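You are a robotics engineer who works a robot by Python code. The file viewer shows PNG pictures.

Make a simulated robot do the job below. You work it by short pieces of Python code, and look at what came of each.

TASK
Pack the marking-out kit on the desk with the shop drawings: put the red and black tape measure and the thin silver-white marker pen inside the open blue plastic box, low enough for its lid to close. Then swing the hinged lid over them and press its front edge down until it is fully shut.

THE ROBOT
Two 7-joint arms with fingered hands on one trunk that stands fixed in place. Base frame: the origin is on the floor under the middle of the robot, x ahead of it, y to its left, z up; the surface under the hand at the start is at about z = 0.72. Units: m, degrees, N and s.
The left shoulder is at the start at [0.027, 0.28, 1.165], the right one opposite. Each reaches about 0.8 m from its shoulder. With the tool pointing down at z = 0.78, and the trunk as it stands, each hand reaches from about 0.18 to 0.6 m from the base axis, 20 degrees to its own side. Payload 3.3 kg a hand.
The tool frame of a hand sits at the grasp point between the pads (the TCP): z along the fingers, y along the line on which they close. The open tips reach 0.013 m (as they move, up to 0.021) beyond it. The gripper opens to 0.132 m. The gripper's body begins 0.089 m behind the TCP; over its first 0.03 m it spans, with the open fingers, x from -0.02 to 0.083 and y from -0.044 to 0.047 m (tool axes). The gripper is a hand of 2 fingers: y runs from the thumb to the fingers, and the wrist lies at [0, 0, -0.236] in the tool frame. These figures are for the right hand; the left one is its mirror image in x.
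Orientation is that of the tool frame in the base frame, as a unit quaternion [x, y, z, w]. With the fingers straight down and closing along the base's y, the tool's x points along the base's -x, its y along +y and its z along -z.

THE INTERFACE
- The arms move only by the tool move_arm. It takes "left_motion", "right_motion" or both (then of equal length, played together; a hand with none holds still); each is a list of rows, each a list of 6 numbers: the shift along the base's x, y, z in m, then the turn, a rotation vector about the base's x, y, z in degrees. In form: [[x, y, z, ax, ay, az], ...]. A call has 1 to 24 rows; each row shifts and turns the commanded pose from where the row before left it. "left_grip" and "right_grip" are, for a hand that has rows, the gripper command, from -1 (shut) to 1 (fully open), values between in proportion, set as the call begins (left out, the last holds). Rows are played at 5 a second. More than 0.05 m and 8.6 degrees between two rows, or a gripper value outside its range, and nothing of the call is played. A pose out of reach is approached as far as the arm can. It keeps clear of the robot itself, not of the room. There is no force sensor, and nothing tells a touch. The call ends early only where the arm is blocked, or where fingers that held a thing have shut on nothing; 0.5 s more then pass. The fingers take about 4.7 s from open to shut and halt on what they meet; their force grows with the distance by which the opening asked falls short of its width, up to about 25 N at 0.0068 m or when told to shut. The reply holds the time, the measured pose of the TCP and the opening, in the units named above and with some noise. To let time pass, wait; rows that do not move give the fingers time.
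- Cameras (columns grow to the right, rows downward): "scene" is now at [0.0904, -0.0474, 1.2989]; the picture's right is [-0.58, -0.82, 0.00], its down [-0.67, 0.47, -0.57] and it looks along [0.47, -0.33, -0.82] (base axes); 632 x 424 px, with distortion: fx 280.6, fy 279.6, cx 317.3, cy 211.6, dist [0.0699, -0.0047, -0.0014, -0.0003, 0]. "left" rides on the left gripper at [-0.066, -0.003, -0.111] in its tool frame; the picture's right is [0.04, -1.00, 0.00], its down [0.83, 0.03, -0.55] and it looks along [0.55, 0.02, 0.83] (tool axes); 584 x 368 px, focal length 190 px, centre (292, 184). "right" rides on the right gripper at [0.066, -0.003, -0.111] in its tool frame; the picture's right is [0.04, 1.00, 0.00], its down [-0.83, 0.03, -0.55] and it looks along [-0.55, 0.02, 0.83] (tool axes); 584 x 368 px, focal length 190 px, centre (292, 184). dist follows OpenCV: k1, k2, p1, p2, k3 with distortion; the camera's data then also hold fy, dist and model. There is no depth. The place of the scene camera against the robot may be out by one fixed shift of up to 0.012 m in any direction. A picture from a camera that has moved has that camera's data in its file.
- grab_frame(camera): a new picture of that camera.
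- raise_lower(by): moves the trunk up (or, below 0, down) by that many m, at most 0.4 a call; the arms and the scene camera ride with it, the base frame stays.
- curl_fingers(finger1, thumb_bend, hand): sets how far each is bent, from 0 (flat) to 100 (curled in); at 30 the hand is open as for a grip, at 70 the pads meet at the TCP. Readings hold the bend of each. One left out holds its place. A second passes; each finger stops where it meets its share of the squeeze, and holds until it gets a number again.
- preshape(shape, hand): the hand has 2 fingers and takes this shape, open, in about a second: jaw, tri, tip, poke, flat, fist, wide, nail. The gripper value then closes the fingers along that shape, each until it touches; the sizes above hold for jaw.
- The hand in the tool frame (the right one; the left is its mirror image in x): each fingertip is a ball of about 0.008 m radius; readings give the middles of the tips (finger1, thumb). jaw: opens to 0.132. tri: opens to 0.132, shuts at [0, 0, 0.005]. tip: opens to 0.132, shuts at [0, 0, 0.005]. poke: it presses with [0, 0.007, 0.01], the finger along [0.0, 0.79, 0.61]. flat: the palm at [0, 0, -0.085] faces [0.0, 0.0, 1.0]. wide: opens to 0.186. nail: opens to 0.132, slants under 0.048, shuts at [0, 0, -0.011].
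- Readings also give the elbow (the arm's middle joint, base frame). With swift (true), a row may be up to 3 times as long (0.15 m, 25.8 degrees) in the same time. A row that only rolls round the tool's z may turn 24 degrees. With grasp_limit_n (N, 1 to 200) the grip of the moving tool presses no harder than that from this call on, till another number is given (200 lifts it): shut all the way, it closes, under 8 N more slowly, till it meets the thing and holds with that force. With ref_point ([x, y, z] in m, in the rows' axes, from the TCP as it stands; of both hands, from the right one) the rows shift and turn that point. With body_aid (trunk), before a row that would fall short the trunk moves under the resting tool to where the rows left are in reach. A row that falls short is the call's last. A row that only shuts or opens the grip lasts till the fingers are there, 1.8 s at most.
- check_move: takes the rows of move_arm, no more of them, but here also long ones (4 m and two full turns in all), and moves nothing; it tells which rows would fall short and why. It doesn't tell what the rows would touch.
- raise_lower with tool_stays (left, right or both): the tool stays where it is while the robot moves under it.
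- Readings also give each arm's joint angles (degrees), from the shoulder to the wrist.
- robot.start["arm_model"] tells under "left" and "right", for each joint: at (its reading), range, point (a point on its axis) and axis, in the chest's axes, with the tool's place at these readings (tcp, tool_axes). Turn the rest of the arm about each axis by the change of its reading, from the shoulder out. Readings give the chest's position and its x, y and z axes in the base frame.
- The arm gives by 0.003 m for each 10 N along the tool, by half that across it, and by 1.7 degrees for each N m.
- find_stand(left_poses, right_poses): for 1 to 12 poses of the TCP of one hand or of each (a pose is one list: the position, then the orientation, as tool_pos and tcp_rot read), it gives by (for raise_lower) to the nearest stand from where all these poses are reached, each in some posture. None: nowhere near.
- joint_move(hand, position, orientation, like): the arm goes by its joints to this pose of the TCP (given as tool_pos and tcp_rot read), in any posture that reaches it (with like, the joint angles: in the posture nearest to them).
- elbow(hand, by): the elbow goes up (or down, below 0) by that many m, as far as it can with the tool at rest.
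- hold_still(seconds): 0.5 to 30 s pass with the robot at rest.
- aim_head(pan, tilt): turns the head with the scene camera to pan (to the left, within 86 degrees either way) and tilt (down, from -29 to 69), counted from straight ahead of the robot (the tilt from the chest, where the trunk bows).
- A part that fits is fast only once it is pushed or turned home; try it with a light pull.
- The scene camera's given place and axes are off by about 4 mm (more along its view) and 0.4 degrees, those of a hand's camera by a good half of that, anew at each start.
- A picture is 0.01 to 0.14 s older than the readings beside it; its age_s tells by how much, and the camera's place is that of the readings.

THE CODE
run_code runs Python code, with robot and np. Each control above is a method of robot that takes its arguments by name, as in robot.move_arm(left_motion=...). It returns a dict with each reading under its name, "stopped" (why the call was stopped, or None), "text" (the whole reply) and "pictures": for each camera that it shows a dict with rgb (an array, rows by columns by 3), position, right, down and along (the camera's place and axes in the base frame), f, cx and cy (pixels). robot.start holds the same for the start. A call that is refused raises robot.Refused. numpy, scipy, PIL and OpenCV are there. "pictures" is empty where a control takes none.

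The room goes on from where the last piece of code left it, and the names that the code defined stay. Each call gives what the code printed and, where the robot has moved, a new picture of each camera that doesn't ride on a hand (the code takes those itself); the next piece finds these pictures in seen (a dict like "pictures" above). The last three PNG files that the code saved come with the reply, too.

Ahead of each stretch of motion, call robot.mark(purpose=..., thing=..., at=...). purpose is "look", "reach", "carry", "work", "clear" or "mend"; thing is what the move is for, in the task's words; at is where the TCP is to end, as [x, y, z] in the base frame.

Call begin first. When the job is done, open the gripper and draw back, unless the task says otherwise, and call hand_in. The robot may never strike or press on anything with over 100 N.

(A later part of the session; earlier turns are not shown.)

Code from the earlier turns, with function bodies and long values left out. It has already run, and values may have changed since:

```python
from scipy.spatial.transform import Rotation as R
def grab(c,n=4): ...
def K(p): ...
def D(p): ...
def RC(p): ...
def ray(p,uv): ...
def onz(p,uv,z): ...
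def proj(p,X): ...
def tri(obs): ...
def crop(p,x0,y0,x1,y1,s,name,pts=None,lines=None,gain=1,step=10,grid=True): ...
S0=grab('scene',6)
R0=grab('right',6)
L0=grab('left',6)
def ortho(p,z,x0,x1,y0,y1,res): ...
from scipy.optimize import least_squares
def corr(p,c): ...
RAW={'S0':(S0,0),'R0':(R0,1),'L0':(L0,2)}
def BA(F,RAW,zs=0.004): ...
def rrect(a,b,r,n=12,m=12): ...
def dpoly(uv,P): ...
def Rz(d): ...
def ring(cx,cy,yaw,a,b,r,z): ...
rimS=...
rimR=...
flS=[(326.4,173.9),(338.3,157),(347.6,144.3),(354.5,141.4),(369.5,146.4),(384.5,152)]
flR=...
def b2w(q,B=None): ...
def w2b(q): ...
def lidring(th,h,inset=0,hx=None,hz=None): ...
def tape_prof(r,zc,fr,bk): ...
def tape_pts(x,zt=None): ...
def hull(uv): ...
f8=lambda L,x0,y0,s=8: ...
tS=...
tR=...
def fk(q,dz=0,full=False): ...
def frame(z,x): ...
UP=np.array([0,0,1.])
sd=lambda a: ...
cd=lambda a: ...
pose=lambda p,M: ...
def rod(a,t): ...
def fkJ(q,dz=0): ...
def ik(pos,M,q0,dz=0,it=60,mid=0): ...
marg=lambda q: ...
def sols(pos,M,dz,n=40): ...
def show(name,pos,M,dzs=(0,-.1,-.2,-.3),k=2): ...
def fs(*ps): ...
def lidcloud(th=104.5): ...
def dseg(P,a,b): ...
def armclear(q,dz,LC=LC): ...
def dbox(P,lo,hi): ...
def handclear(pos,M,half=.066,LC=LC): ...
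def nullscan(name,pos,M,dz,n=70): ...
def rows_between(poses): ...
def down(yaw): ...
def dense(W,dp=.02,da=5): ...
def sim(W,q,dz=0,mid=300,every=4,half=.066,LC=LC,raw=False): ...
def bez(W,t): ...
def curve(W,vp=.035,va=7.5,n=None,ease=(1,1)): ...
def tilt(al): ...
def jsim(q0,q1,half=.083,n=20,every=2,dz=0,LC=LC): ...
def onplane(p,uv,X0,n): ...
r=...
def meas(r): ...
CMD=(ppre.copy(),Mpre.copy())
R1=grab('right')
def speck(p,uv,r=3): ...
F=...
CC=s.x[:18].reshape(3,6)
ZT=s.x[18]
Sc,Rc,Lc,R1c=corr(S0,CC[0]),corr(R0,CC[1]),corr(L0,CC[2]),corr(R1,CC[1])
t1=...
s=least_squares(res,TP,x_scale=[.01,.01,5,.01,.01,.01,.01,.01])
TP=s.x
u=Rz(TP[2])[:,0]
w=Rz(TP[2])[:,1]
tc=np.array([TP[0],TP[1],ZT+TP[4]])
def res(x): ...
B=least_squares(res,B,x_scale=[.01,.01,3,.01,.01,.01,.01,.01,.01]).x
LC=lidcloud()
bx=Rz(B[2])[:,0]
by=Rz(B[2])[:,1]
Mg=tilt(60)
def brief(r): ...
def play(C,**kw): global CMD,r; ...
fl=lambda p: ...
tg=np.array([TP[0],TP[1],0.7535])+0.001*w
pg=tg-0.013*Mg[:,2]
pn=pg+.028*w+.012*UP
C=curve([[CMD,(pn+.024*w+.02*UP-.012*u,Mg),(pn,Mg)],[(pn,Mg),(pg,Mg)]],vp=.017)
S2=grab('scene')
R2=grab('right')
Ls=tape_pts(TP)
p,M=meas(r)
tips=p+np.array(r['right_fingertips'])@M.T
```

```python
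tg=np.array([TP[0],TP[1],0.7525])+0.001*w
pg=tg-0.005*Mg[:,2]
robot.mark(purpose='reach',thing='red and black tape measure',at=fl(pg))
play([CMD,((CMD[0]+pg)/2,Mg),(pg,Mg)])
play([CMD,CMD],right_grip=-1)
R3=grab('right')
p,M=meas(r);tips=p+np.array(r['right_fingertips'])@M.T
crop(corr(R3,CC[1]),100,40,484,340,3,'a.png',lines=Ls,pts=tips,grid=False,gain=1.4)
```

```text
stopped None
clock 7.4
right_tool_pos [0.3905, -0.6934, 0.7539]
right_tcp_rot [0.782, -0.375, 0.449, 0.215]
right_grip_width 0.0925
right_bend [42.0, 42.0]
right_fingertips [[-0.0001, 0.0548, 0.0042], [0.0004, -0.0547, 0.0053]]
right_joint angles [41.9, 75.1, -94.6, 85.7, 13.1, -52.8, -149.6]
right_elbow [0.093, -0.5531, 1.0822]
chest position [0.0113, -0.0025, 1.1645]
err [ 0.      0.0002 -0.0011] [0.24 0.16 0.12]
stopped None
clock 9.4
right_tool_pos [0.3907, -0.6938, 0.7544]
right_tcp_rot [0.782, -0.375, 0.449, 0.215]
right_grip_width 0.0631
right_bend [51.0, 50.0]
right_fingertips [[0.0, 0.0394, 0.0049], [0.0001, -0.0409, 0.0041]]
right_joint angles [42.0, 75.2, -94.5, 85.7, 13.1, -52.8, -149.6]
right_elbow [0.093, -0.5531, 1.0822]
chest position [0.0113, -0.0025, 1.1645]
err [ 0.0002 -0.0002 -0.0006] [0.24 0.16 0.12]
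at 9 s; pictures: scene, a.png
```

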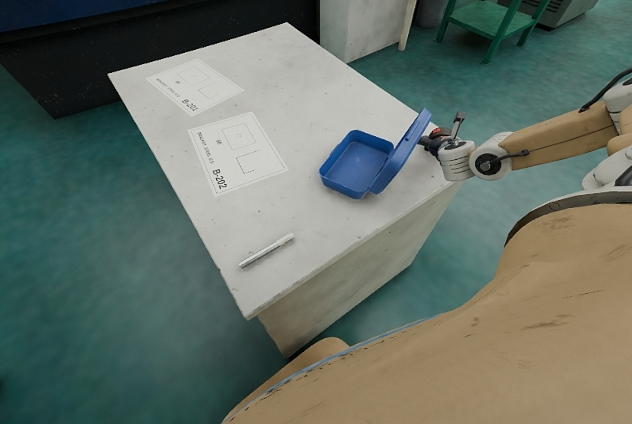

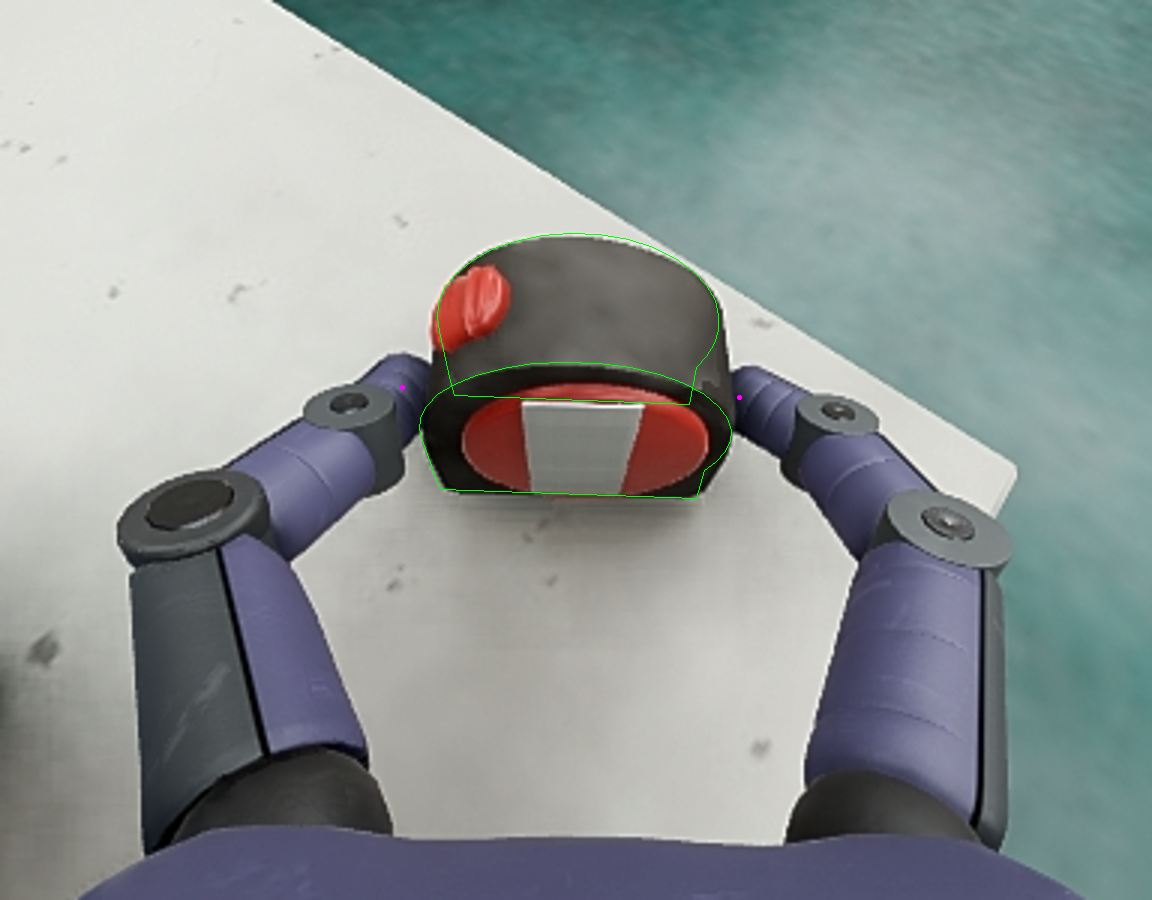

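```python
def handclear(pos,M,half=.066,LC=None):
    LC=globals()['LC'] if LC is None else LC
    Q=(LC-pos)@M
    f=min(dbox(Q,np.array([-.014,-half,-.089]),[.014,half,-.035]),dbox(Q,np.array([-.012,-half+.008,-.035]),[.012,half-.008,.013]))
    body=min(dbox(Q,np.array([-.022,-.047,-.138]),[.022,.047,-.085]),dbox(Q,np.array([0,-.022,-.15]),[.1,.022,-.089]),dbox(Q,np.array([-.06,-.02,-.17]),[0,.02,-.12]))
    return np.array([f,body,dseg(Q,np.array([0,0,-.16]),np.array([0,0,-.236]))-.05]).round(3)
def armclear(q,dz=0,LC=None):
    LC=globals()['LC'] if LC is None else LC
    pos,M,P,J=fkJ(q,dz);return min(dseg(LC,P[i],P[i+1]) for i in (2,3,4,5))
def lean(yaw,tl,az):
    # tool down with x at yaw, then fingers leaned by tl towards azimuth az
    return R.from_rotvec(np.radians(tl)*np.array([sd(az),-cd(az),0])).as_matrix()@down(yaw)
Mp=frame(-by*sd(30)-UP*cd(30),by);print(np.abs(Mp-lean(B[2]+90,30,B[2]-90)).max())
pp=b2w([0,-.054,.742])-0.005*Mp[:,2]
pab=pp+[0,0,.06]+.004*bx
A1=[CMD,(pg+.05*UP-.012*u,lean(298,55,-55)),(np.array([.405,-.72,.845]),lean(255,36,-60)),(np.array([.45,-.675,.852]),lean(210,30,-62))]
A2=[A1[-1],(np.array([.495,-.63,.859]),lean(165,26,-64)),(pab+[.012,-.02,.04],lean(122,28,-66)),(pab,Mp)]
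C=curve([A1,A2],vp=.025,va=8.4)
print(len(C)-1)
q=sim(C+dense([(pab,Mp),(pp,Mp)])[1:],np.array(r['right_joint angles']),every=2,raw=True,half=.064,LC=LC)
print('tape clr',min(np.linalg.norm(LC-(p+.005*M[:,2]),axis=1).min() for p,M in C))
print(robot.check_move(right_motion=rows_between(C[::2]+[C[-1],(pp,Mp)]))['text'])
```

```text
2.220446049250313e-16
26
0 [ 0.39  -0.694  0.755] [  42.   75.  -95.   85.   13.  -53. -149.] e0.000 [ 0.1  -0.55  1.08] [0.015 0.029 0.036] 0.088
2 [ 0.389 -0.698  0.78 ] [  44.   79.  -88.   90.   -3.  -53. -136.] e0.000 [ 0.09 -0.56  1.1 ] [0.011 0.022 0.023] 0.075
4 [ 0.393 -0.703  0.806] [  49.   80.  -77.   90.  -30.  -50. -112.] e0.000 [ 0.09 -0.56  1.12] [0.018 0.004 0.011] 0.069
6 [ 0.402 -0.704  0.823] [ 53.  78. -69.  85. -48. -45. -95.] e0.000 [ 0.1  -0.56  1.12] [0.039 0.    0.014] 0.076
8 [ 0.413 -0.701  0.835] [ 57.  74. -63.  77. -59. -41. -81.] e0.000 [ 0.12 -0.55  1.12] [0.045 0.002 0.026] 0.089
10 [ 0.426 -0.695  0.844] [ 61.  70. -59.  70. -66. -39. -69.] e0.000 [ 0.14 -0.55  1.11] [0.032 0.019 0.037] 0.101
12 [ 0.44  -0.684  0.85 ] [ 65.  66. -56.  62. -71. -39. -56.] e0.000 [ 0.16 -0.54  1.11] [0.002 0.013 0.043] 0.109
14 [ 0.456 -0.668  0.853] [ 68.  61. -55.  57. -73. -40. -42.] e0.000 [ 0.18 -0.52  1.11] [0.    0.014 0.047] 0.113
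16 [ 0.47  -0.647  0.854] [ 70.  57. -55.  54. -76. -42. -24.] e0.000 [ 0.2  -0.51  1.11] [0.021 0.021 0.05 ] 0.117
18 [ 0.482 -0.622  0.853] [ 73.  54. -58.  53. -78. -42.  -3.] e0.000 [ 0.22 -0.5   1.11] [0.042 0.004 0.057] 0.124
20 [ 0.491 -0.592  0.849] [ 78.  51. -71.  56. -79. -37.  23.] e0.000 [ 0.23 -0.49  1.13] [0.037 0.    0.065] 0.13
22 [ 0.498 -0.558  0.842] [ 85.  48. -88.  60. -78. -30.  52.] e0.000 [ 0.24 -0.48  1.14] [0.022 0.03  0.073] 0.136
24 [ 0.499 -0.521  0.826] [  88.   44. -100.   65.  -76.  -26.   80.] e0.000 [ 0.26 -0.46  1.14] [0.035 0.058 0.077] 0.137
26 [ 0.495 -0.502  0.806] [  89.   41. -107.   69.  -74.  -25.   95.] e0.000 [ 0.27 -0.45  1.14] [0.033 0.065 0.071] 0.129
28 [ 0.494 -0.503  0.776] [  86.   39. -110.   66.  -68.  -25.   95.] e0.000 [ 0.27 -0.44  1.13] [0.019 0.063 0.061] 0.115
30 [ 0.492 -0.504  0.746] [  82.   38. -111.   62.  -64.  -25.   94.] e0.000 [ 0.27 -0.44  1.11] [0.011 0.052 0.058] 0.108
tape clr 0.06284834741822948
every row is in reach
right fingertips at the last pose, as now bent (base frame): [[0.528, -0.49, 0.742], [0.455, -0.522, 0.743]]
at 9 s; pictures: scene
```

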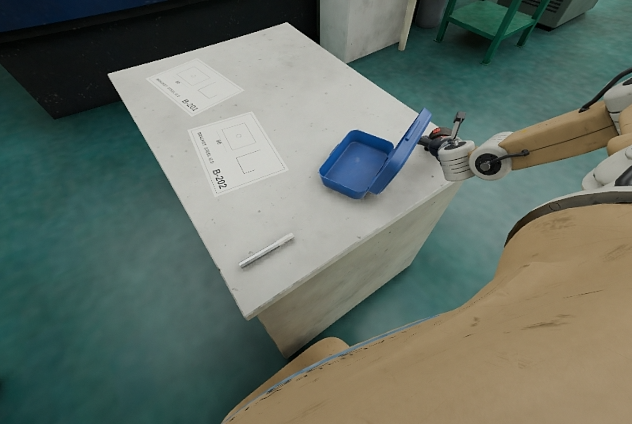

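```python
A1=[CMD,(pg+.07*UP-.035*u,lean(303,58,-53)),(np.array([.37,-.735,.895]),lean(262,38,-58)),(np.array([.435,-.685,.905]),lean(215,32,-55))]
A2=[A1[-1],(np.array([.50,-.635,.915]),lean(170,29,-52)),(pab+[.016,-.03,.075],lean(124,28,-62)),(pab,Mp)]
C=curve([A1,A2],vp=.03,va=8.4)
print(len(C)-1)
q=sim(C+dense([(pab,Mp),(pp,Mp)])[1:],np.array(r['right_joint angles']),every=1,raw=True,half=.064,LC=LC)
print('tape clr',min(np.linalg.norm(LC-(p+.005*M[:,2]),axis=1).min() for p,M in C))
print(robot.check_move(right_motion=rows_between(C[:23]+[C[-1],(pp,Mp)]))['text'])
```

```text
27
0 [ 0.39  -0.694  0.755] [  42.   75.  -95.   85.   13.  -53. -149.] e0.000 [ 0.1  -0.55  1.08] [0.015 0.029 0.036] 0.088
1 [ 0.387 -0.697  0.765] [  43.   77.  -94.   87.   11.  -53. -148.] e0.000 [ 0.09 -0.56  1.09] [0.017 0.03  0.037] 0.088
2 [ 0.381 -0.703  0.785] [  44.   81.  -91.   91.    4.  -53. -143.] e0.000 [ 0.08 -0.56  1.11] [0.019 0.032 0.036] 0.088
3 [ 0.376 -0.71   0.811] [  47.   85.  -85.   95.  -11.  -52. -130.] e0.000 [ 0.07 -0.57  1.13] [0.019 0.033 0.037] 0.093
4 [ 0.375 -0.714  0.831] [  50.   87.  -80.   96.  -26.  -49. -117.] e0.000 [ 0.06 -0.57  1.14] [0.025 0.03  0.043] 0.101
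5 [ 0.377 -0.716  0.846] [  54.   87.  -76.   95.  -38.  -46. -107.] e0.000 [ 0.07 -0.57  1.14] [0.046 0.038 0.05 ] 0.11
6 [ 0.38  -0.716  0.859] [ 57.  87. -72.  93. -47. -43. -97.] e0.000 [ 0.07 -0.57  1.15] [0.064 0.035 0.058] 0.12
7 [ 0.384 -0.716  0.87 ] [ 60.  85. -69.  90. -55. -41. -89.] e0.000 [ 0.08 -0.57  1.15] [0.077 0.044 0.067] 0.13
8 [ 0.39  -0.714  0.879] [ 62.  84. -67.  87. -61. -38. -82.] e0.000 [ 0.09 -0.57  1.15] [0.083 0.053 0.076] 0.139
9 [ 0.396 -0.711  0.886] [ 65.  82. -64.  84. -66. -37. -76.] e0.000 [ 0.1  -0.56  1.14] [0.081 0.06  0.083] 0.148
10 [ 0.403 -0.707  0.893] [ 67.  79. -63.  80. -69. -35. -69.] e0.000 [ 0.11 -0.56  1.14] [0.073 0.068 0.09 ] 0.155
11 [ 0.412 -0.702  0.898] [ 70.  77. -62.  77. -72. -34. -63.] e0.000 [ 0.12 -0.56  1.14] [0.058 0.064 0.095] 0.16
12 [ 0.421 -0.695  0.902] [ 72.  75. -62.  74. -74. -33. -56.] e0.000 [ 0.13 -0.55  1.14] [0.043 0.061 0.097] 0.163
13 [ 0.431 -0.688  0.904] [ 75.  73. -64.  71. -76. -33. -48.] e0.000 [ 0.14 -0.55  1.15] [0.031 0.059 0.098] 0.165
14 [ 0.442 -0.679  0.906] [ 78.  71. -66.  69. -76. -32. -40.] e0.000 [ 0.15 -0.55  1.15] [0.023 0.06  0.098] 0.165
15 [ 0.453 -0.669  0.907] [ 82.  68. -70.  67. -77. -32. -30.] e0.000 [ 0.16 -0.54  1.15] [0.02  0.06  0.097] 0.164
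16 [ 0.462 -0.658  0.906] [ 85.  66. -75.  66. -77. -31. -20.] e0.000 [ 0.17 -0.53  1.15] [0.019 0.055 0.096] 0.164
17 [ 0.47  -0.646  0.905] [ 88.  64. -80.  66. -77. -29.  -9.] e0.000 [ 0.18 -0.53  1.16] [0.036 0.057 0.096] 0.163
18 [ 0.478 -0.633  0.903] [ 91.  62. -85.  66. -77. -28.   2.] e0.000 [ 0.19 -0.52  1.16] [0.051 0.053 0.095] 0.163
19 [ 0.484 -0.619  0.9  ] [ 93.  60. -89.  66. -77. -26.  14.] e0.000 [ 0.2  -0.52  1.17] [0.059 0.036 0.095] 0.162
20 [ 0.49  -0.604  0.895] [ 95.  57. -94.  66. -76. -25.  26.] e0.000 [ 0.21 -0.51  1.17] [0.06  0.024 0.095] 0.161
21 [ 0.495 -0.589  0.889] [ 96.  55. -98.  67. -76. -24.  38.] e0.000 [ 0.22 -0.5   1.17] [0.053 0.024 0.094] 0.159
22 [ 0.498 -0.573  0.881] [  97.   52. -102.   68.  -76.  -23.   50.] e0.000 [ 0.23 -0.49  1.18] [0.039 0.022 0.092] 0.157
23 [ 0.501 -0.555  0.87 ] [  97.   49. -105.   69.  -75.  -22.   62.] e0.000 [ 0.24 -0.48  1.18] [0.03  0.035 0.091] 0.155
24 [ 0.502 -0.537  0.856] [  96.   46. -108.   69.  -75.  -21.   75.] e0.000 [ 0.25 -0.47  1.17] [0.033 0.056 0.088] 0.15
25 [ 0.5   -0.518  0.835] [  94.   43. -110.   69.  -74.  -22.   87.] e0.000 [ 0.26 -0.46  1.16] [0.04  0.06  0.081] 0.142
26 [ 0.497 -0.507  0.817] [  92.   41. -112.   69.  -73.  -22.   95.] e0.000 [ 0.27 -0.45  1.16] [0.041 0.064 0.075] 0.134
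27 [ 0.495 -0.502  0.806] [  92.   40. -114.   70.  -71.  -22.   98.] e0.000 [ 0.27 -0.45  1.15] [0.033 0.065 0.071] 0.129
28 [ 0.494 -0.503  0.791] [  90.   39. -115.   68.  -69.  -22.   98.] e0.000 [ 0.27 -0.44  1.14] [0.023 0.064 0.065] 0.122
29 [ 0.494 -0.503  0.776] [  88.   38. -115.   67.  -67.  -22.   97.] e0.000 [ 0.27 -0.44  1.14] [0.019 0.063 0.061] 0.115
30 [ 0.493 -0.503  0.761] [  86.   38. -116.   65.  -65.  -22.   97.] e0.000 [ 0.27 -0.44  1.13] [0.018 0.058 0.059] 0.111
31 [ 0.492 -0.504  0.746] [  84.   37. -116.   63.  -62.  -22.   96.] e0.000 [ 0.27 -0.43  1.12] [0.011 0.052 0.058] 0.108
tape clr 0.07406219195316131
every row is in reach
right fingertips at the last pose, as now bent (base frame): [[0.528, -0.49, 0.742], [0.455, -0.522, 0.743]]
at 9 s; pictures: scene
```

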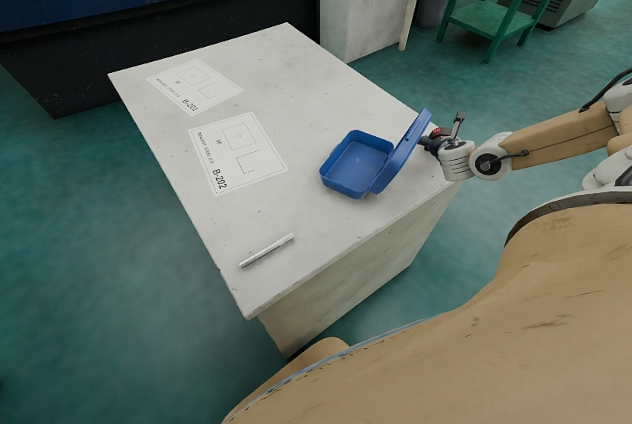

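```python
A1=[CMD,(pg+.07*UP-.035*u,lean(303,58,-53)),(np.array([.37,-.735,.90]),lean(262,38,-58)),(np.array([.437,-.685,.912]),lean(215,32,-55))]
A2=[A1[-1],(np.array([.48,-.653,.92]),lean(186,30,-53)),(np.array([.50,-.61,.91]),lean(158,29,-57)),(np.array([.505,-.565,.883]),lean(133,29,-62))]
C=curve([A1,A2],vp=.033,va=8.4)
print(len(C)-1,[float(handclear(p,M,.064).min()) for p,M in C])
t=robot.check_move(right_motion=rows_between(C))['text'];print(t)
if t.startswith('every') and len(C)<=25:
    robot.mark(purpose='carry',thing='red and black tape measure',at=fl(pp))
    play(C)
    S4=grab('scene');R4=grab('right')
    p,M=meas(r)
    TH=[(L-pg)@Mg for L in tape_pts(TP)]
    Ls=[ring(*B[:7]),lidring(104.5,0)]+[L@M.T+p for L in TH]
    crop(corr(R4,CC[1]),0,0,584,368,2,'a.png',lines=Ls,grid=False,gain=1.3)
    crop(corr(S4,CC[0]),290,20,520,220,5,'b.png',lines=Ls,grid=False,gain=1.3)
```

```text
24 [0.015, 0.017, 0.02, 0.018, 0.029, 0.037, 0.037, 0.049, 0.058, 0.065, 0.072, 0.056, 0.042, 0.034, 0.028, 0.026, 0.03, 0.045, 0.059, 0.043, 0.035, 0.035, 0.033, 0.039, 0.036]
every row is in reach
right fingertips at the last pose, as now bent (base frame): [[0.535, -0.541, 0.874], [0.475, -0.593, 0.885]]
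stopped None
clock 14.8
right_tool_pos [0.5064, -0.5662, 0.8825]
right_tcp_rot [0.387, 0.888, -0.154, 0.194]
right_grip_width 0.0631
right_bend [51.0, 50.0]
right_fingertips [[0.0, 0.0394, 0.0049], [0.0001, -0.0409, 0.0041]]
right_joint angles [87.4, 49.3, -80.0, 60.9, -84.7, -33.4, 55.4]
right_elbow [0.24, -0.4818, 1.1504]
chest position [0.0116, -0.0019, 1.1643]
err [ 0.0014 -0.0012 -0.0005] [ 0.3   0.1  -0.08]
at 15 s; pictures: scene, a.png, b.png
```

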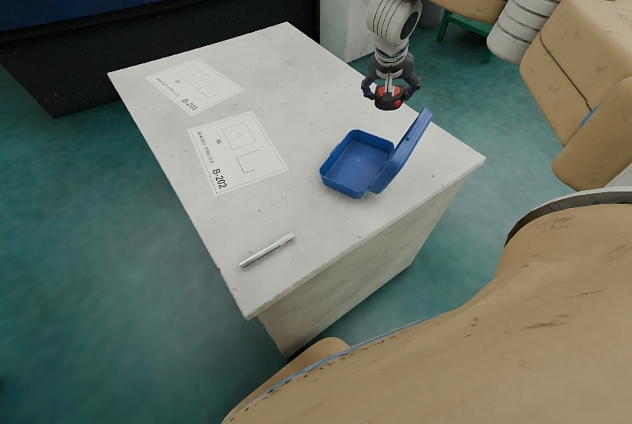

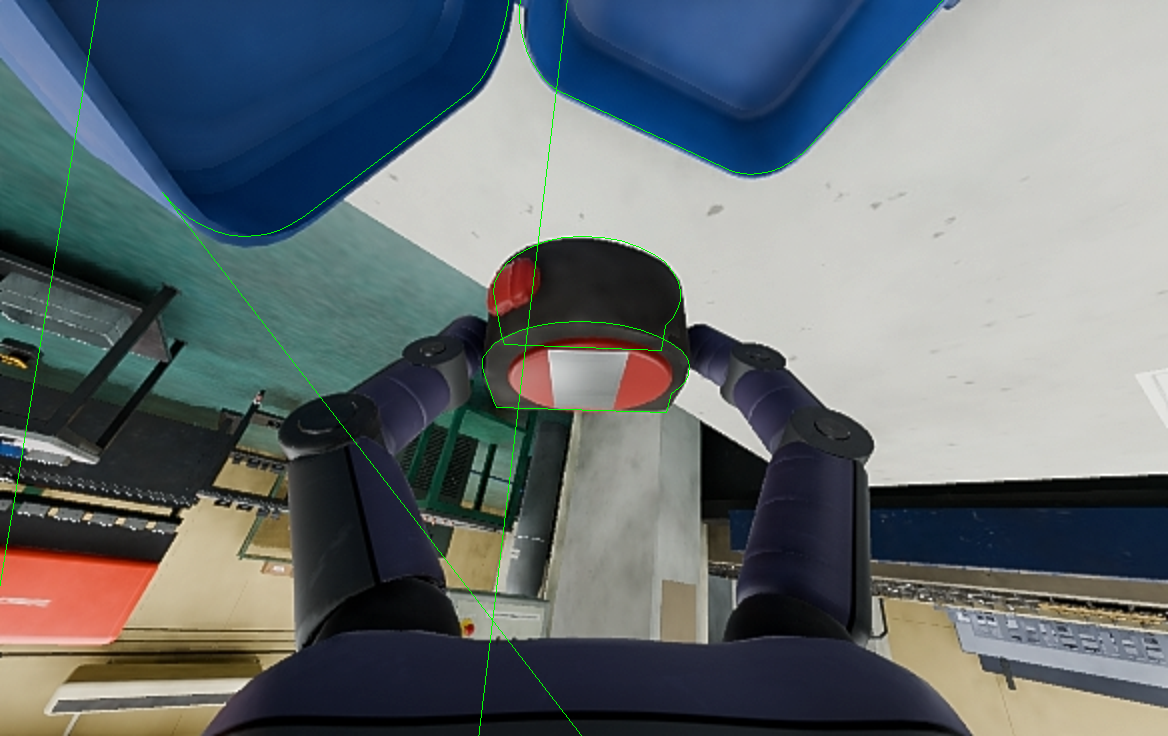

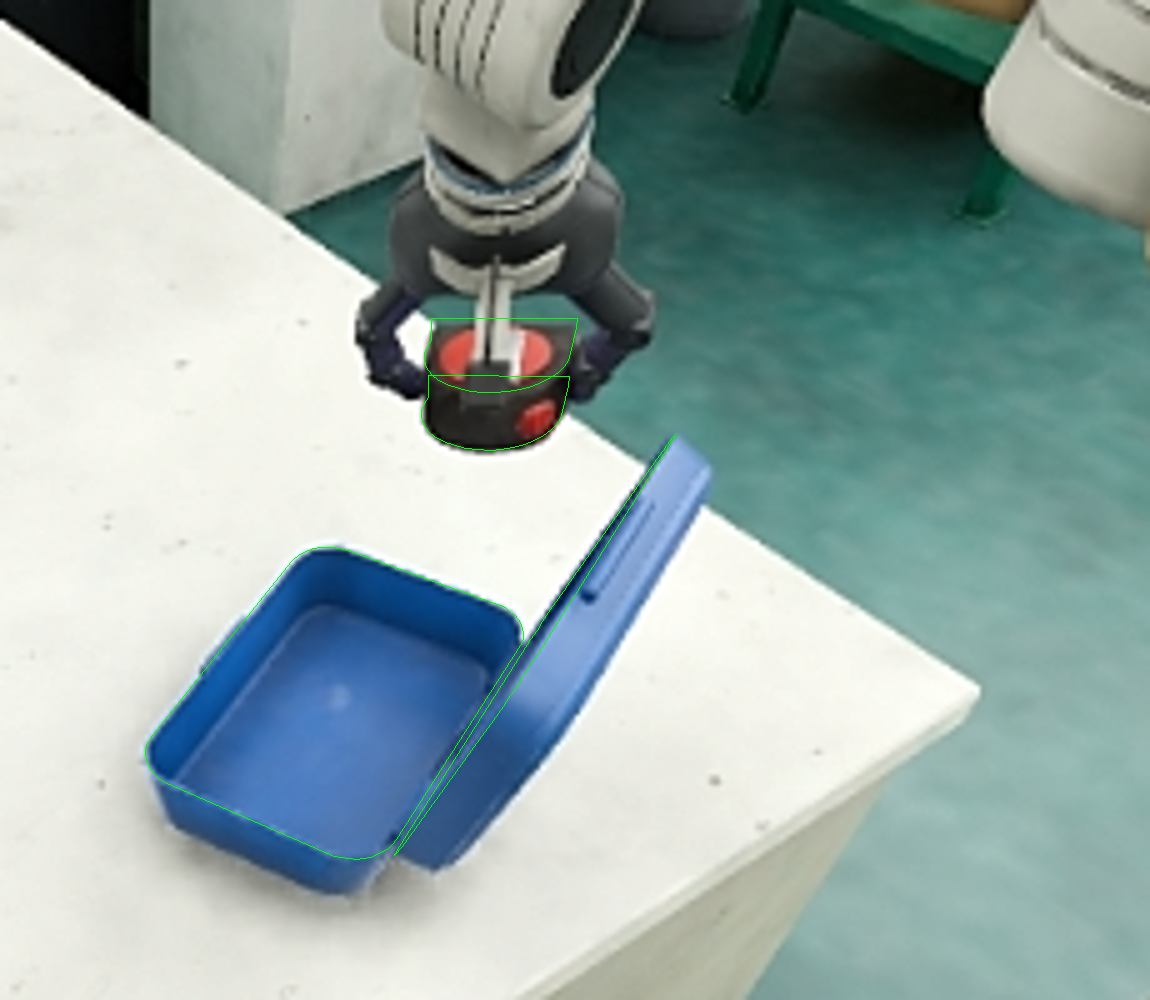

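```python
pp=b2w([0.002,-.053,.7425])-0.005*Mp[:,2]
pm=pp+.042*UP+.002*by
C=curve([[CMD,(pm+.045*UP+.004*bx,Mp),(pm,Mp)],[(pm,Mp),(pp+.004*UP,Mp)]],vp=.018,va=6)+[(pp+.0015*UP,Mp),(pp,Mp)]
print(len(C)-1,[float(handclear(p,M,.064).min()) for p,M in C]);print(np.array([w2b(p+.005*M[:,2]) for p,M in C]))
t=robot.check_move(right_motion=rows_between(C))['text'];print(t)
if t.startswith('every'):
    robot.mark(purpose='carry',thing='red and black tape measure',at=fl(pp))
    play(C)
    S5=grab('scene');R5=grab('right')
    p,M=meas(r)
    Ls=[ring(*B[:7])[24:48]]+[L@M.T+p for L in TH]
    crop(corr(R5,CC[1]),0,0,584,368,2,'a.png',lines=Ls,grid=False,gain=1.3)
    crop(corr(S5,CC[0]),290,70,460,220,6,'b.png',lines=[ring(*B[:7])],grid=False,gain=1.3)
```

```text
13 [0.036, 0.033, 0.032, 0.034, 0.038, 0.04, 0.044, 0.03, 0.02, 0.019, 0.019, 0.015, 0.014, 0.013]
[[-0.0127 -0.1153  0.8786]
 [-0.0112 -0.1101  0.8746]
 [-0.0085 -0.1005  0.8667]
 [-0.0051 -0.0883  0.8555]
 [-0.0021 -0.077   0.8434]
 [ 0.0004 -0.0668  0.8301]
 [ 0.0021 -0.0584  0.8155]
 [ 0.0027 -0.0528  0.7996]
 [ 0.002  -0.0511  0.7828]
 [ 0.002  -0.052   0.7659]
 [ 0.002  -0.0526  0.7533]
 [ 0.002  -0.053   0.7465]
 [ 0.002  -0.053   0.744 ]
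 [ 0.002  -0.053   0.7425]]
every row is in reach
right fingertips at the last pose, as now bent (base frame): [[0.53, -0.488, 0.742], [0.457, -0.52, 0.743]]
stopped None
clock 17.6
right_tool_pos [0.4934, -0.5011, 0.7461]
right_tcp_rot [0.526, 0.811, -0.14, 0.216]
right_grip_width 0.0627
right_bend [51.0, 50.0]
right_fingertips [[0.0, 0.0394, 0.0049], [0.0001, -0.0409, 0.0041]]
right_joint angles [80.1, 38.9, -105.0, 63.1, -66.4, -28.5, 91.8]
right_elbow [0.2646, -0.4425, 1.1058]
chest position [0.0125, -0.0011, 1.1623]
err [ 0.0003  0.0009 -0.0007] [0.17 0.06 0.  ]
at 18 s; pictures: scene, a.png, b.png
```

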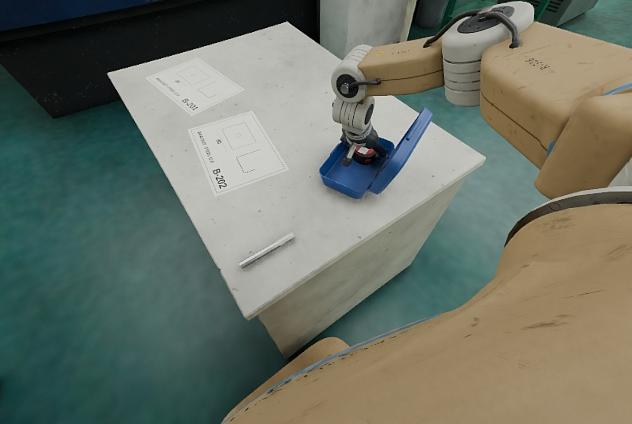

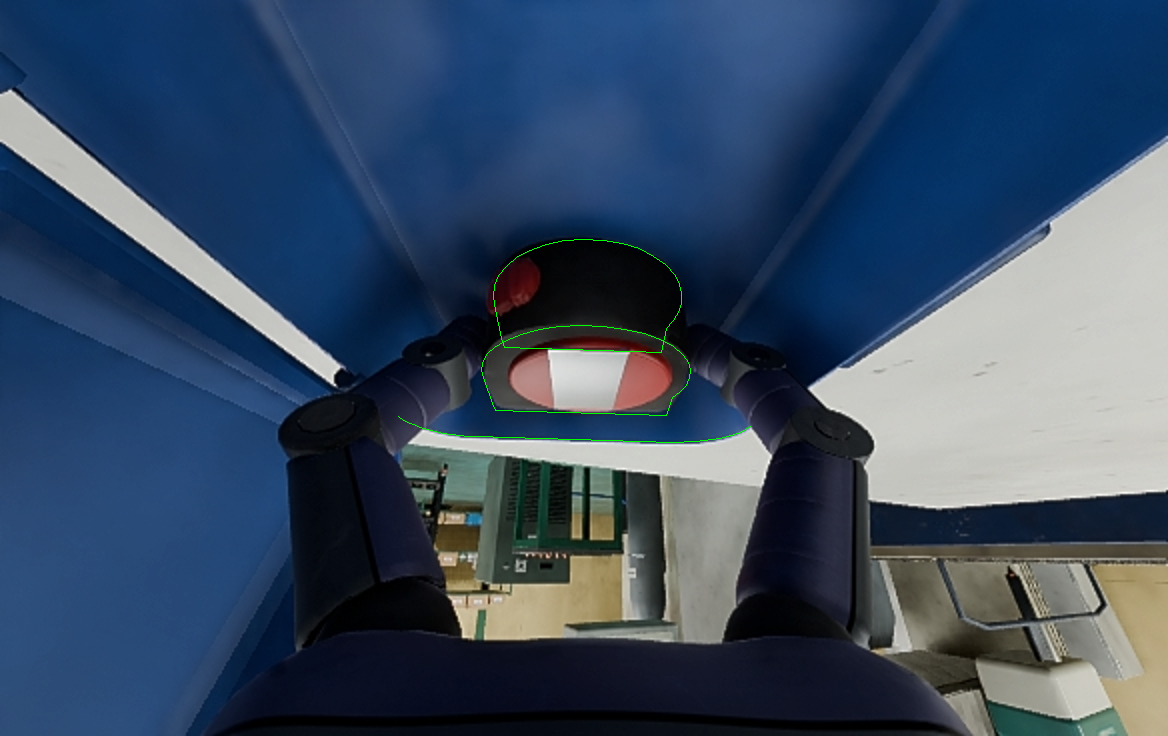

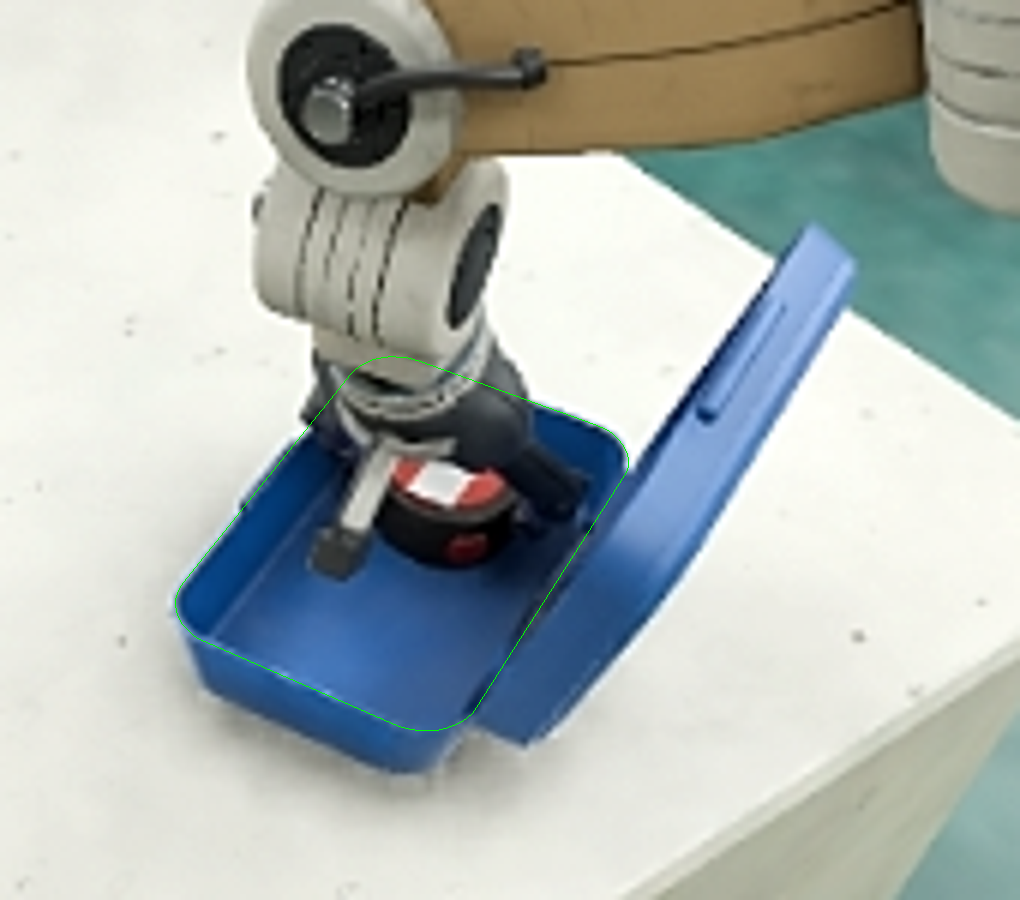

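```python
e1=tri([(Sc,(240,265)),(Rc,(431.2,139.2)),(Lc,(427,113.5))]);e2=tri([(Sc,(293,234.5)),(Rc,(378.5,137.5)),(Lc,(484,111.5))]);print(e1,e2)
pc=(e1[0]+e2[0])/2
pout=b2w([0.008,0.03,.825]);Mout=lean(108,14,-70)
C=curve([CMD,(CMD[0]+.055*UP+.012*by,Mp),(pout,Mout)],vp=.025,va=6)
print(len(C)-1,[float(handclear(p,M,.068).min()) for p,M in C],handclear(pout,Mout,.09))
for yaw in (90,270):
    W=C+[(np.r_[pc[:2],.80],down(yaw)),(np.r_[pc[:2],.72],down(yaw)),(np.r_[pc[:2],.79],down(yaw)),(b2w([0,.025,.80]),down(yaw-11)),(b2w([0,.025,.73]),down(yaw-11))]
    print(yaw,robot.check_move(right_motion=rows_between(W))['text'])
robot.mark(purpose='clear',thing='red and black tape measure',at=fl(pout))
play([CMD,CMD],right_grip=0.2)
play(C)
S6=grab('scene');R6=grab('right')
crop(corr(R6,CC[1]),0,0,584,368,2,'a.png',lines=[ring(*B[:7])[24:48]],grid=False,gain=1.3)
```

```text
(array([ 0.3894, -0.0605,  0.7281]), [array([-0.8,  0.5]), array([-0.8,  0.3]), array([0.3, 0.5])]) (array([ 0.3888, -0.1978,  0.7289]), [array([ 0. , -0.7]), array([-0.1, -0. ]), array([-0.9,  0.4])])
7 [0.01, 0.015, 0.016, 0.018, 0.029, 0.04, 0.047, 0.048] [0.027 0.07  0.094]
90 every row is in reach
right fingertips at the last pose, as now bent (base frame): [[0.499, -0.441, 0.725], [0.42, -0.426, 0.726]]
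270 every row is in reach
right fingertips at the last pose, as now bent (base frame): [[0.422, -0.426, 0.725], [0.501, -0.441, 0.726]]
stopped None
clock 18.9
right_tool_pos [0.493, -0.5015, 0.7459]
right_tcp_rot [0.525, 0.811, -0.14, 0.217]
right_grip_width 0.0784
right_bend [47.0, 46.0]
right_fingertips [[-0.0005, 0.046, 0.0051], [-0.0004, -0.0478, 0.0045]]
right_joint angles [80.0, 39.0, -105.0, 63.1, -66.2, -28.5, 91.7]
right_elbow [0.2646, -0.4425, 1.1058]
chest position [0.012, -0.001, 1.1623]
err [-0.0001  0.0005 -0.0009] [ 0.08 -0.01  0.11]
stopped None
clock 21.0
right_tool_pos [0.4667, -0.4245, 0.8243]
right_tcp_rot [0.584, 0.803, -0.067, 0.099]
right_grip_width 0.0795
right_bend [46.0, 46.0]
right_fingertips [[0.0007, 0.0478, 0.0055], [-0.0004, -0.0478, 0.0045]]
right_joint angles [94.9, 40.5, -106.4, 75.9, -80.0, -7.8, 107.9]
right_elbow [0.265, -0.4489, 1.1706]
chest position [0.0126, -0.0013, 1.1653]
err [ 0.0009  0.0016 -0.0007] [ 0.25  0.11 -0.06]
at 21 s; pictures: scene, a.png
```

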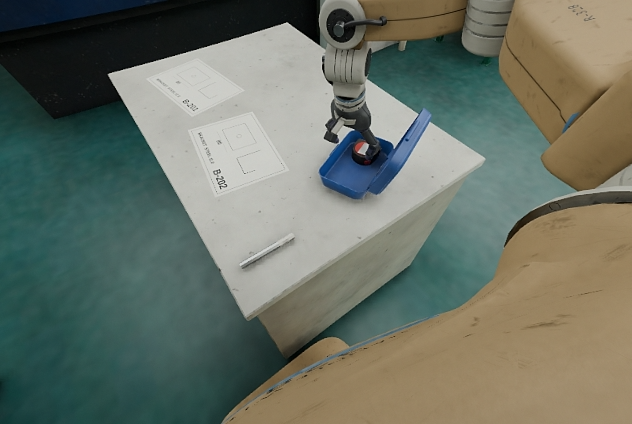

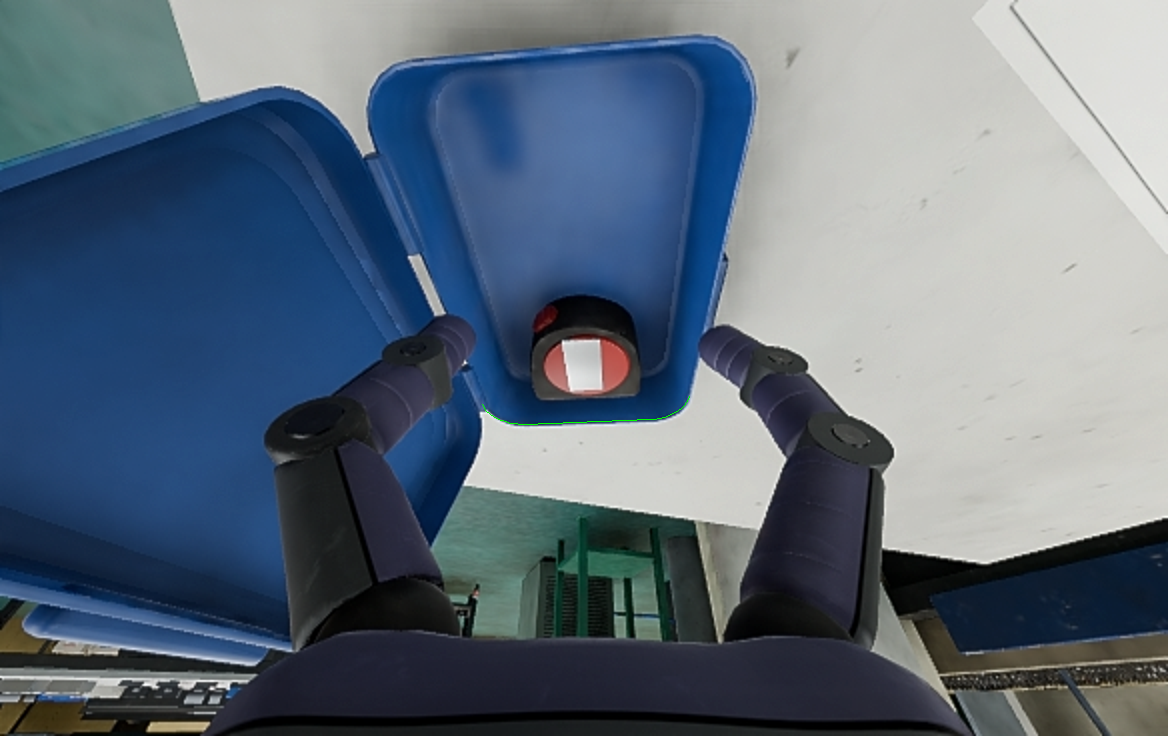

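```python
pab=np.r_[pc[:2],.765]
C=curve([CMD,(np.array([.432,-.30,.825]),lean(98,4,-75)),(np.r_[pc[0]+.004,pc[1]-.02,.815],down(90)),(pab,down(90))],vp=.02,va=6)
print(len(C)-1,[float(handclear(p,M,.09).min()) for p,M in C][:8])
t=robot.check_move(right_motion=rows_between(C+[(pab-.045*UP,down(90))]))['text'];print(t)
if t.startswith('every'):
    robot.mark(purpose='reach',thing='silver-white marker pen',at=fl(np.r_[pc[:2],.722]))
    r=robot.preshape(shape='nail',hand='right');brief(r)
    play(C,right_grip=2*.026/.132-1)
    S7=grab('scene');R7=grab('right')
    p,M=meas(r);tips=p+np.array(r['right_fingertips'])@M.T
    crop(corr(R7,CC[1]),100,0,484,368,3,'a.png',lines=[[e1[0],e2[0]]],pts=tips,step=20,gain=1.1)
    crop(corr(S7,CC[0]),200,150,340,290,6,'b.png',pts=tips,grid=False,gain=1.1)
```

```text
18 [0.027, 0.028, 0.028, 0.022, 0.021, 0.025, 0.041, 0.06]
every row is in reach
right fingertips at the last pose, as now bent (base frame): [[0.437, -0.129, 0.715], [0.341, -0.129, 0.716]]
stopped None
clock 21.9
right_tool_pos [0.4666, -0.4246, 0.8242]
right_tcp_rot [0.584, 0.803, -0.067, 0.099]
right_grip_width 0.1288
right_bend [30.0, 32.0]
right_fingertips [[-0.0001, 0.0743, 0.0063], [-0.0006, -0.0745, 0.0048]]
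right_joint angles [94.9, 40.5, -106.4, 75.8, -80.0, -7.8, 107.8]
right_elbow [0.265, -0.4489, 1.1706]
chest position [0.0125, -0.0012, 1.1654]
err [ 0.0008  0.0015 -0.0008] [ 0.25  0.11 -0.06]
stopped None
clock 26.6
right_tool_pos [0.389, -0.1281, 0.7651]
right_tcp_rot [0.706, 0.708, 0.0, 0.001]
right_grip_width 0.0247
right_bend [67.0, 52.0]
right_fingertips [[-0.0007, 0.0204, -0.0111], [0.0003, -0.0206, -0.0107]]
right_joint angles [90.3, 9.6, -110.8, 86.8, -68.9, -0.9, 167.4]
right_elbow [0.3195, -0.3026, 1.1426]
chest position [0.0122, -0.0006, 1.1641]
err [-0.0001  0.001   0.0001] [-0.08 -0.08  0.16]
at 27 s; pictures: scene, a.png, b.png
```

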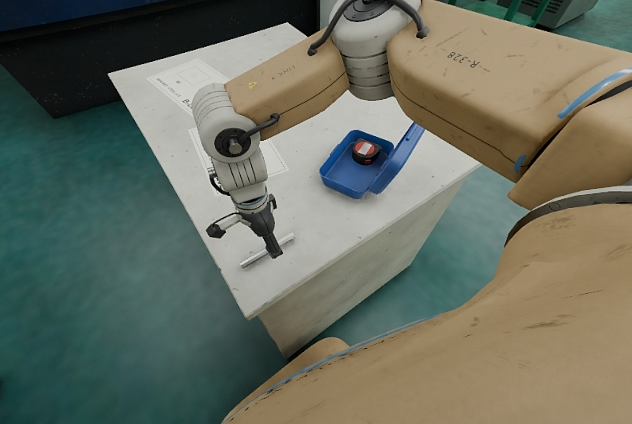

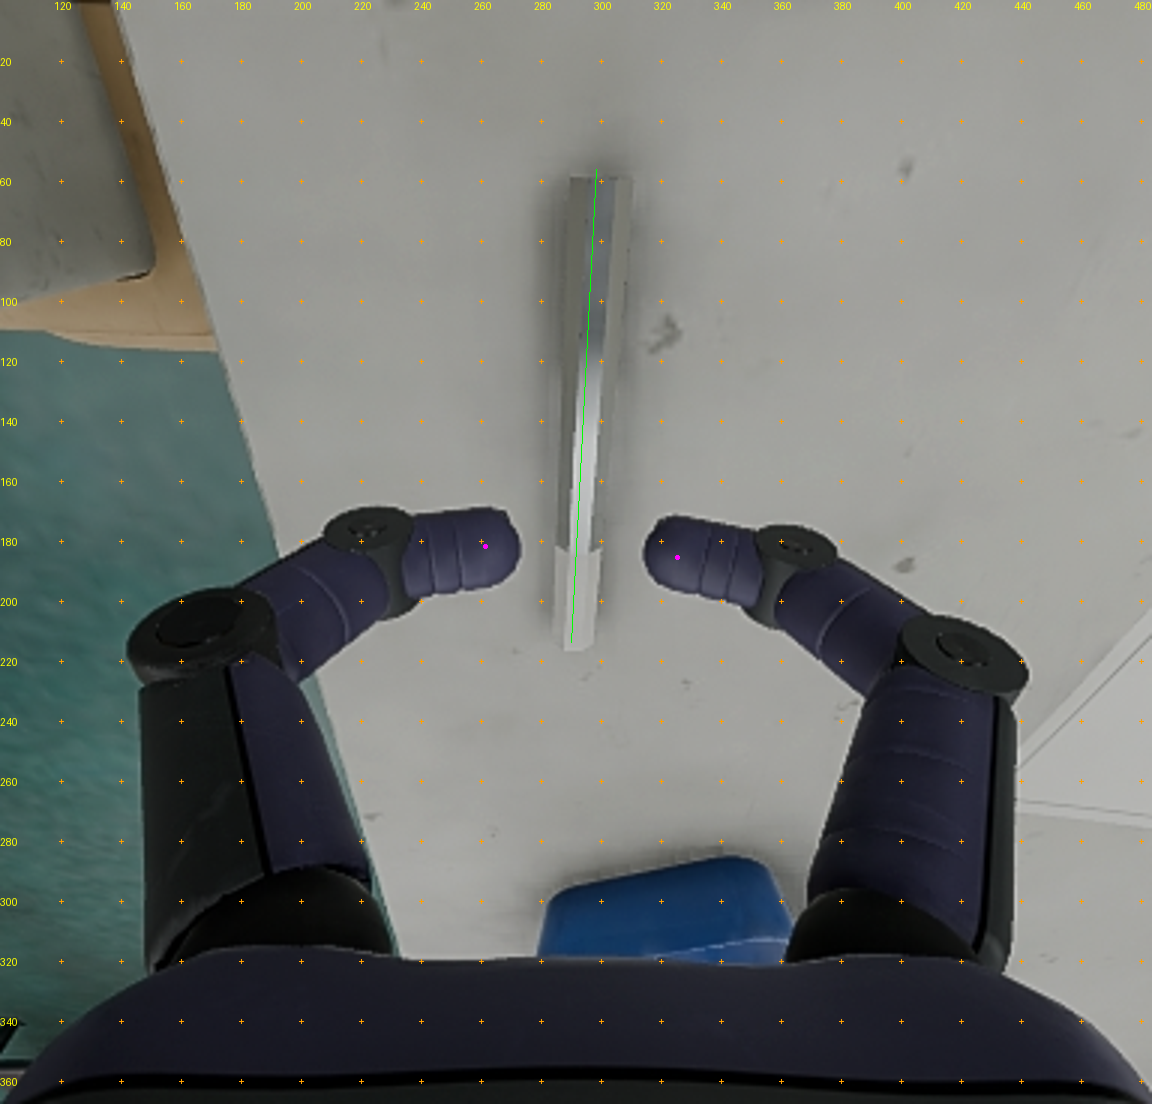

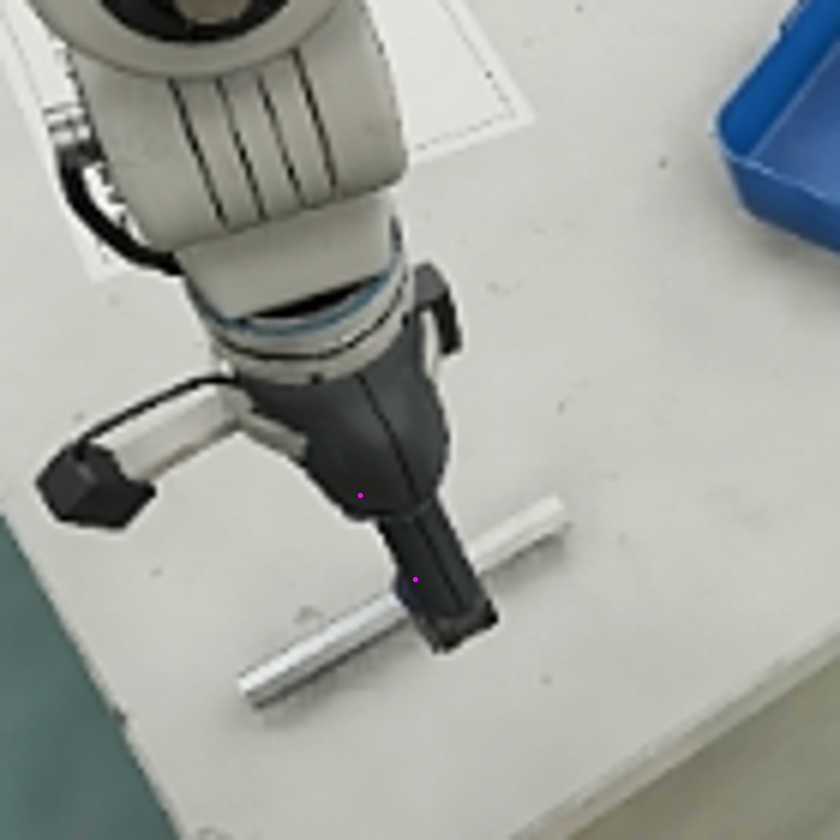

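```python
RAW['R7']=(R7,1)
F[2]['R7']=speck(R7,(321,111),8);F[3]['R7']=speck(R7,(401,188),5)
F+=[{'S0':speck(S0,(225,244.5),2),'R7':speck(R7,(402,55),5)}]
s=BA(F,RAW);CC2=s.x[:18].reshape(3,6);print(CC2,s.x[18],np.abs(s.fun).max())
for cc in (CC,CC2):
    Rq=corr(R7,cc[1])
    for a,b in (((289.5,58.5),(310.5,59)),((284.5,182),(300,183)),((287.3,215),(297.3,215))):
        A_,B_=onz(Rq,a,.727),onz(Rq,b,.727);print((A_+B_)/2,np.linalg.norm(A_-B_).round(4))
Rq=corr(R6,CC[1])
for uv,z in (((267,199),.757),((319,197),.757),((292,147.5),.727),((292,164),.757),((272,158),.742),((230,35),.726),((330,27),.726),((218,60),.726),((352,55),.726),((243,150),.726)): print(uv,w2b(onz(Rq,uv,z)))
```

```text
[[ 0.0089  0.0031  0.     -0.1242 -0.1656  0.1795]
 [-0.0008  0.0001 -0.0008 -0.208   0.0232  0.0966]
 [ 0.0028 -0.0003 -0.0006  0.1893 -0.0098  0.1624]] 0.7196667484052416 1.4249033256476493
[ 0.3906 -0.062   0.727 ] 0.0138
[ 0.3896 -0.1598  0.727 ] 0.0147
[ 0.3914 -0.2013  0.727 ] 0.0107
[ 0.3904 -0.0622  0.727 ] 0.0138
[ 0.3894 -0.1597  0.727 ] 0.0146
[ 0.3911 -0.2011  0.727 ] 0.0106
(267, 199) [-0.0344 -0.0808  0.757 ]
(319, 197) [ 0.0367 -0.0812  0.757 ]
(292, 147.5) [ 0.0042 -0.0189  0.727 ]
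(292, 164) [ 0.0041 -0.0194  0.757 ]
(272, 158) [-0.0199 -0.0215  0.742 ]
(230, 35) [-0.0384  0.0944  0.726 ]
(330, 27) [0.0417 0.0941 0.726 ]
(218, 60) [-0.0542  0.078   0.726 ]
(352, 55) [0.0621 0.074  0.726 ]
(243, 150) [-0.0573 -0.0194  0.726 ]
at 27 s; pictures: none, as the robot has not moved
```

```python
Md=down(90);pgp=np.array([.3902,-.1315,.7178])
C=curve([CMD,(pgp+.025*UP,Md),(pgp+.003*UP,Md)],vp=.012)+[(pgp+.001*UP,Md),(pgp,Md)]
robot.mark(purpose='reach',thing='silver-white marker pen',at=fl(pgp))
play(C)
play([CMD,CMD],right_grip=-1,grasp_limit_n=6)
R8=grab('right')
crop(corr(R8,CC[1]),100,0,484,368,3,'a.png',step=20,gain=1.1)
```

```text
stopped None
clock 28.6
right_tool_pos [0.3906, -0.1298, 0.7169]
right_tcp_rot [0.706, 0.708, 0.0, 0.001]
right_grip_width 0.0247
right_bend [67.0, 52.0]
right_fingertips [[-0.0007, 0.0204, -0.0111], [0.0003, -0.0206, -0.0107]]
right_joint angles [84.1, 8.1, -113.5, 80.3, -64.5, -4.0, 162.9]
right_elbow [0.3156, -0.293, 1.1125]
chest position [0.0122, -0.0005, 1.1641]
err [ 0.0004  0.0017 -0.0009] [-0.08 -0.08  0.16]
stopped None
clock 29.9
right_tool_pos [0.3906, -0.1298, 0.7168]
right_tcp_rot [0.706, 0.708, 0.0, 0.001]
right_grip_width 0.0119
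right_bend [73.0, 56.0]
right_fingertips [[0.0003, 0.0123, -0.0117], [0.0007, -0.0142, -0.0118]]
right_joint angles [84.1, 8.1, -113.5, 80.3, -64.5, -4.0, 162.9]
right_elbow [0.3156, -0.293, 1.1125]
chest position [0.0122, -0.0005, 1.164]
err [ 0.0004  0.0017 -0.001 ] [-0.08 -0.08  0.16]
at 30 s; pictures: scene, a.png
```

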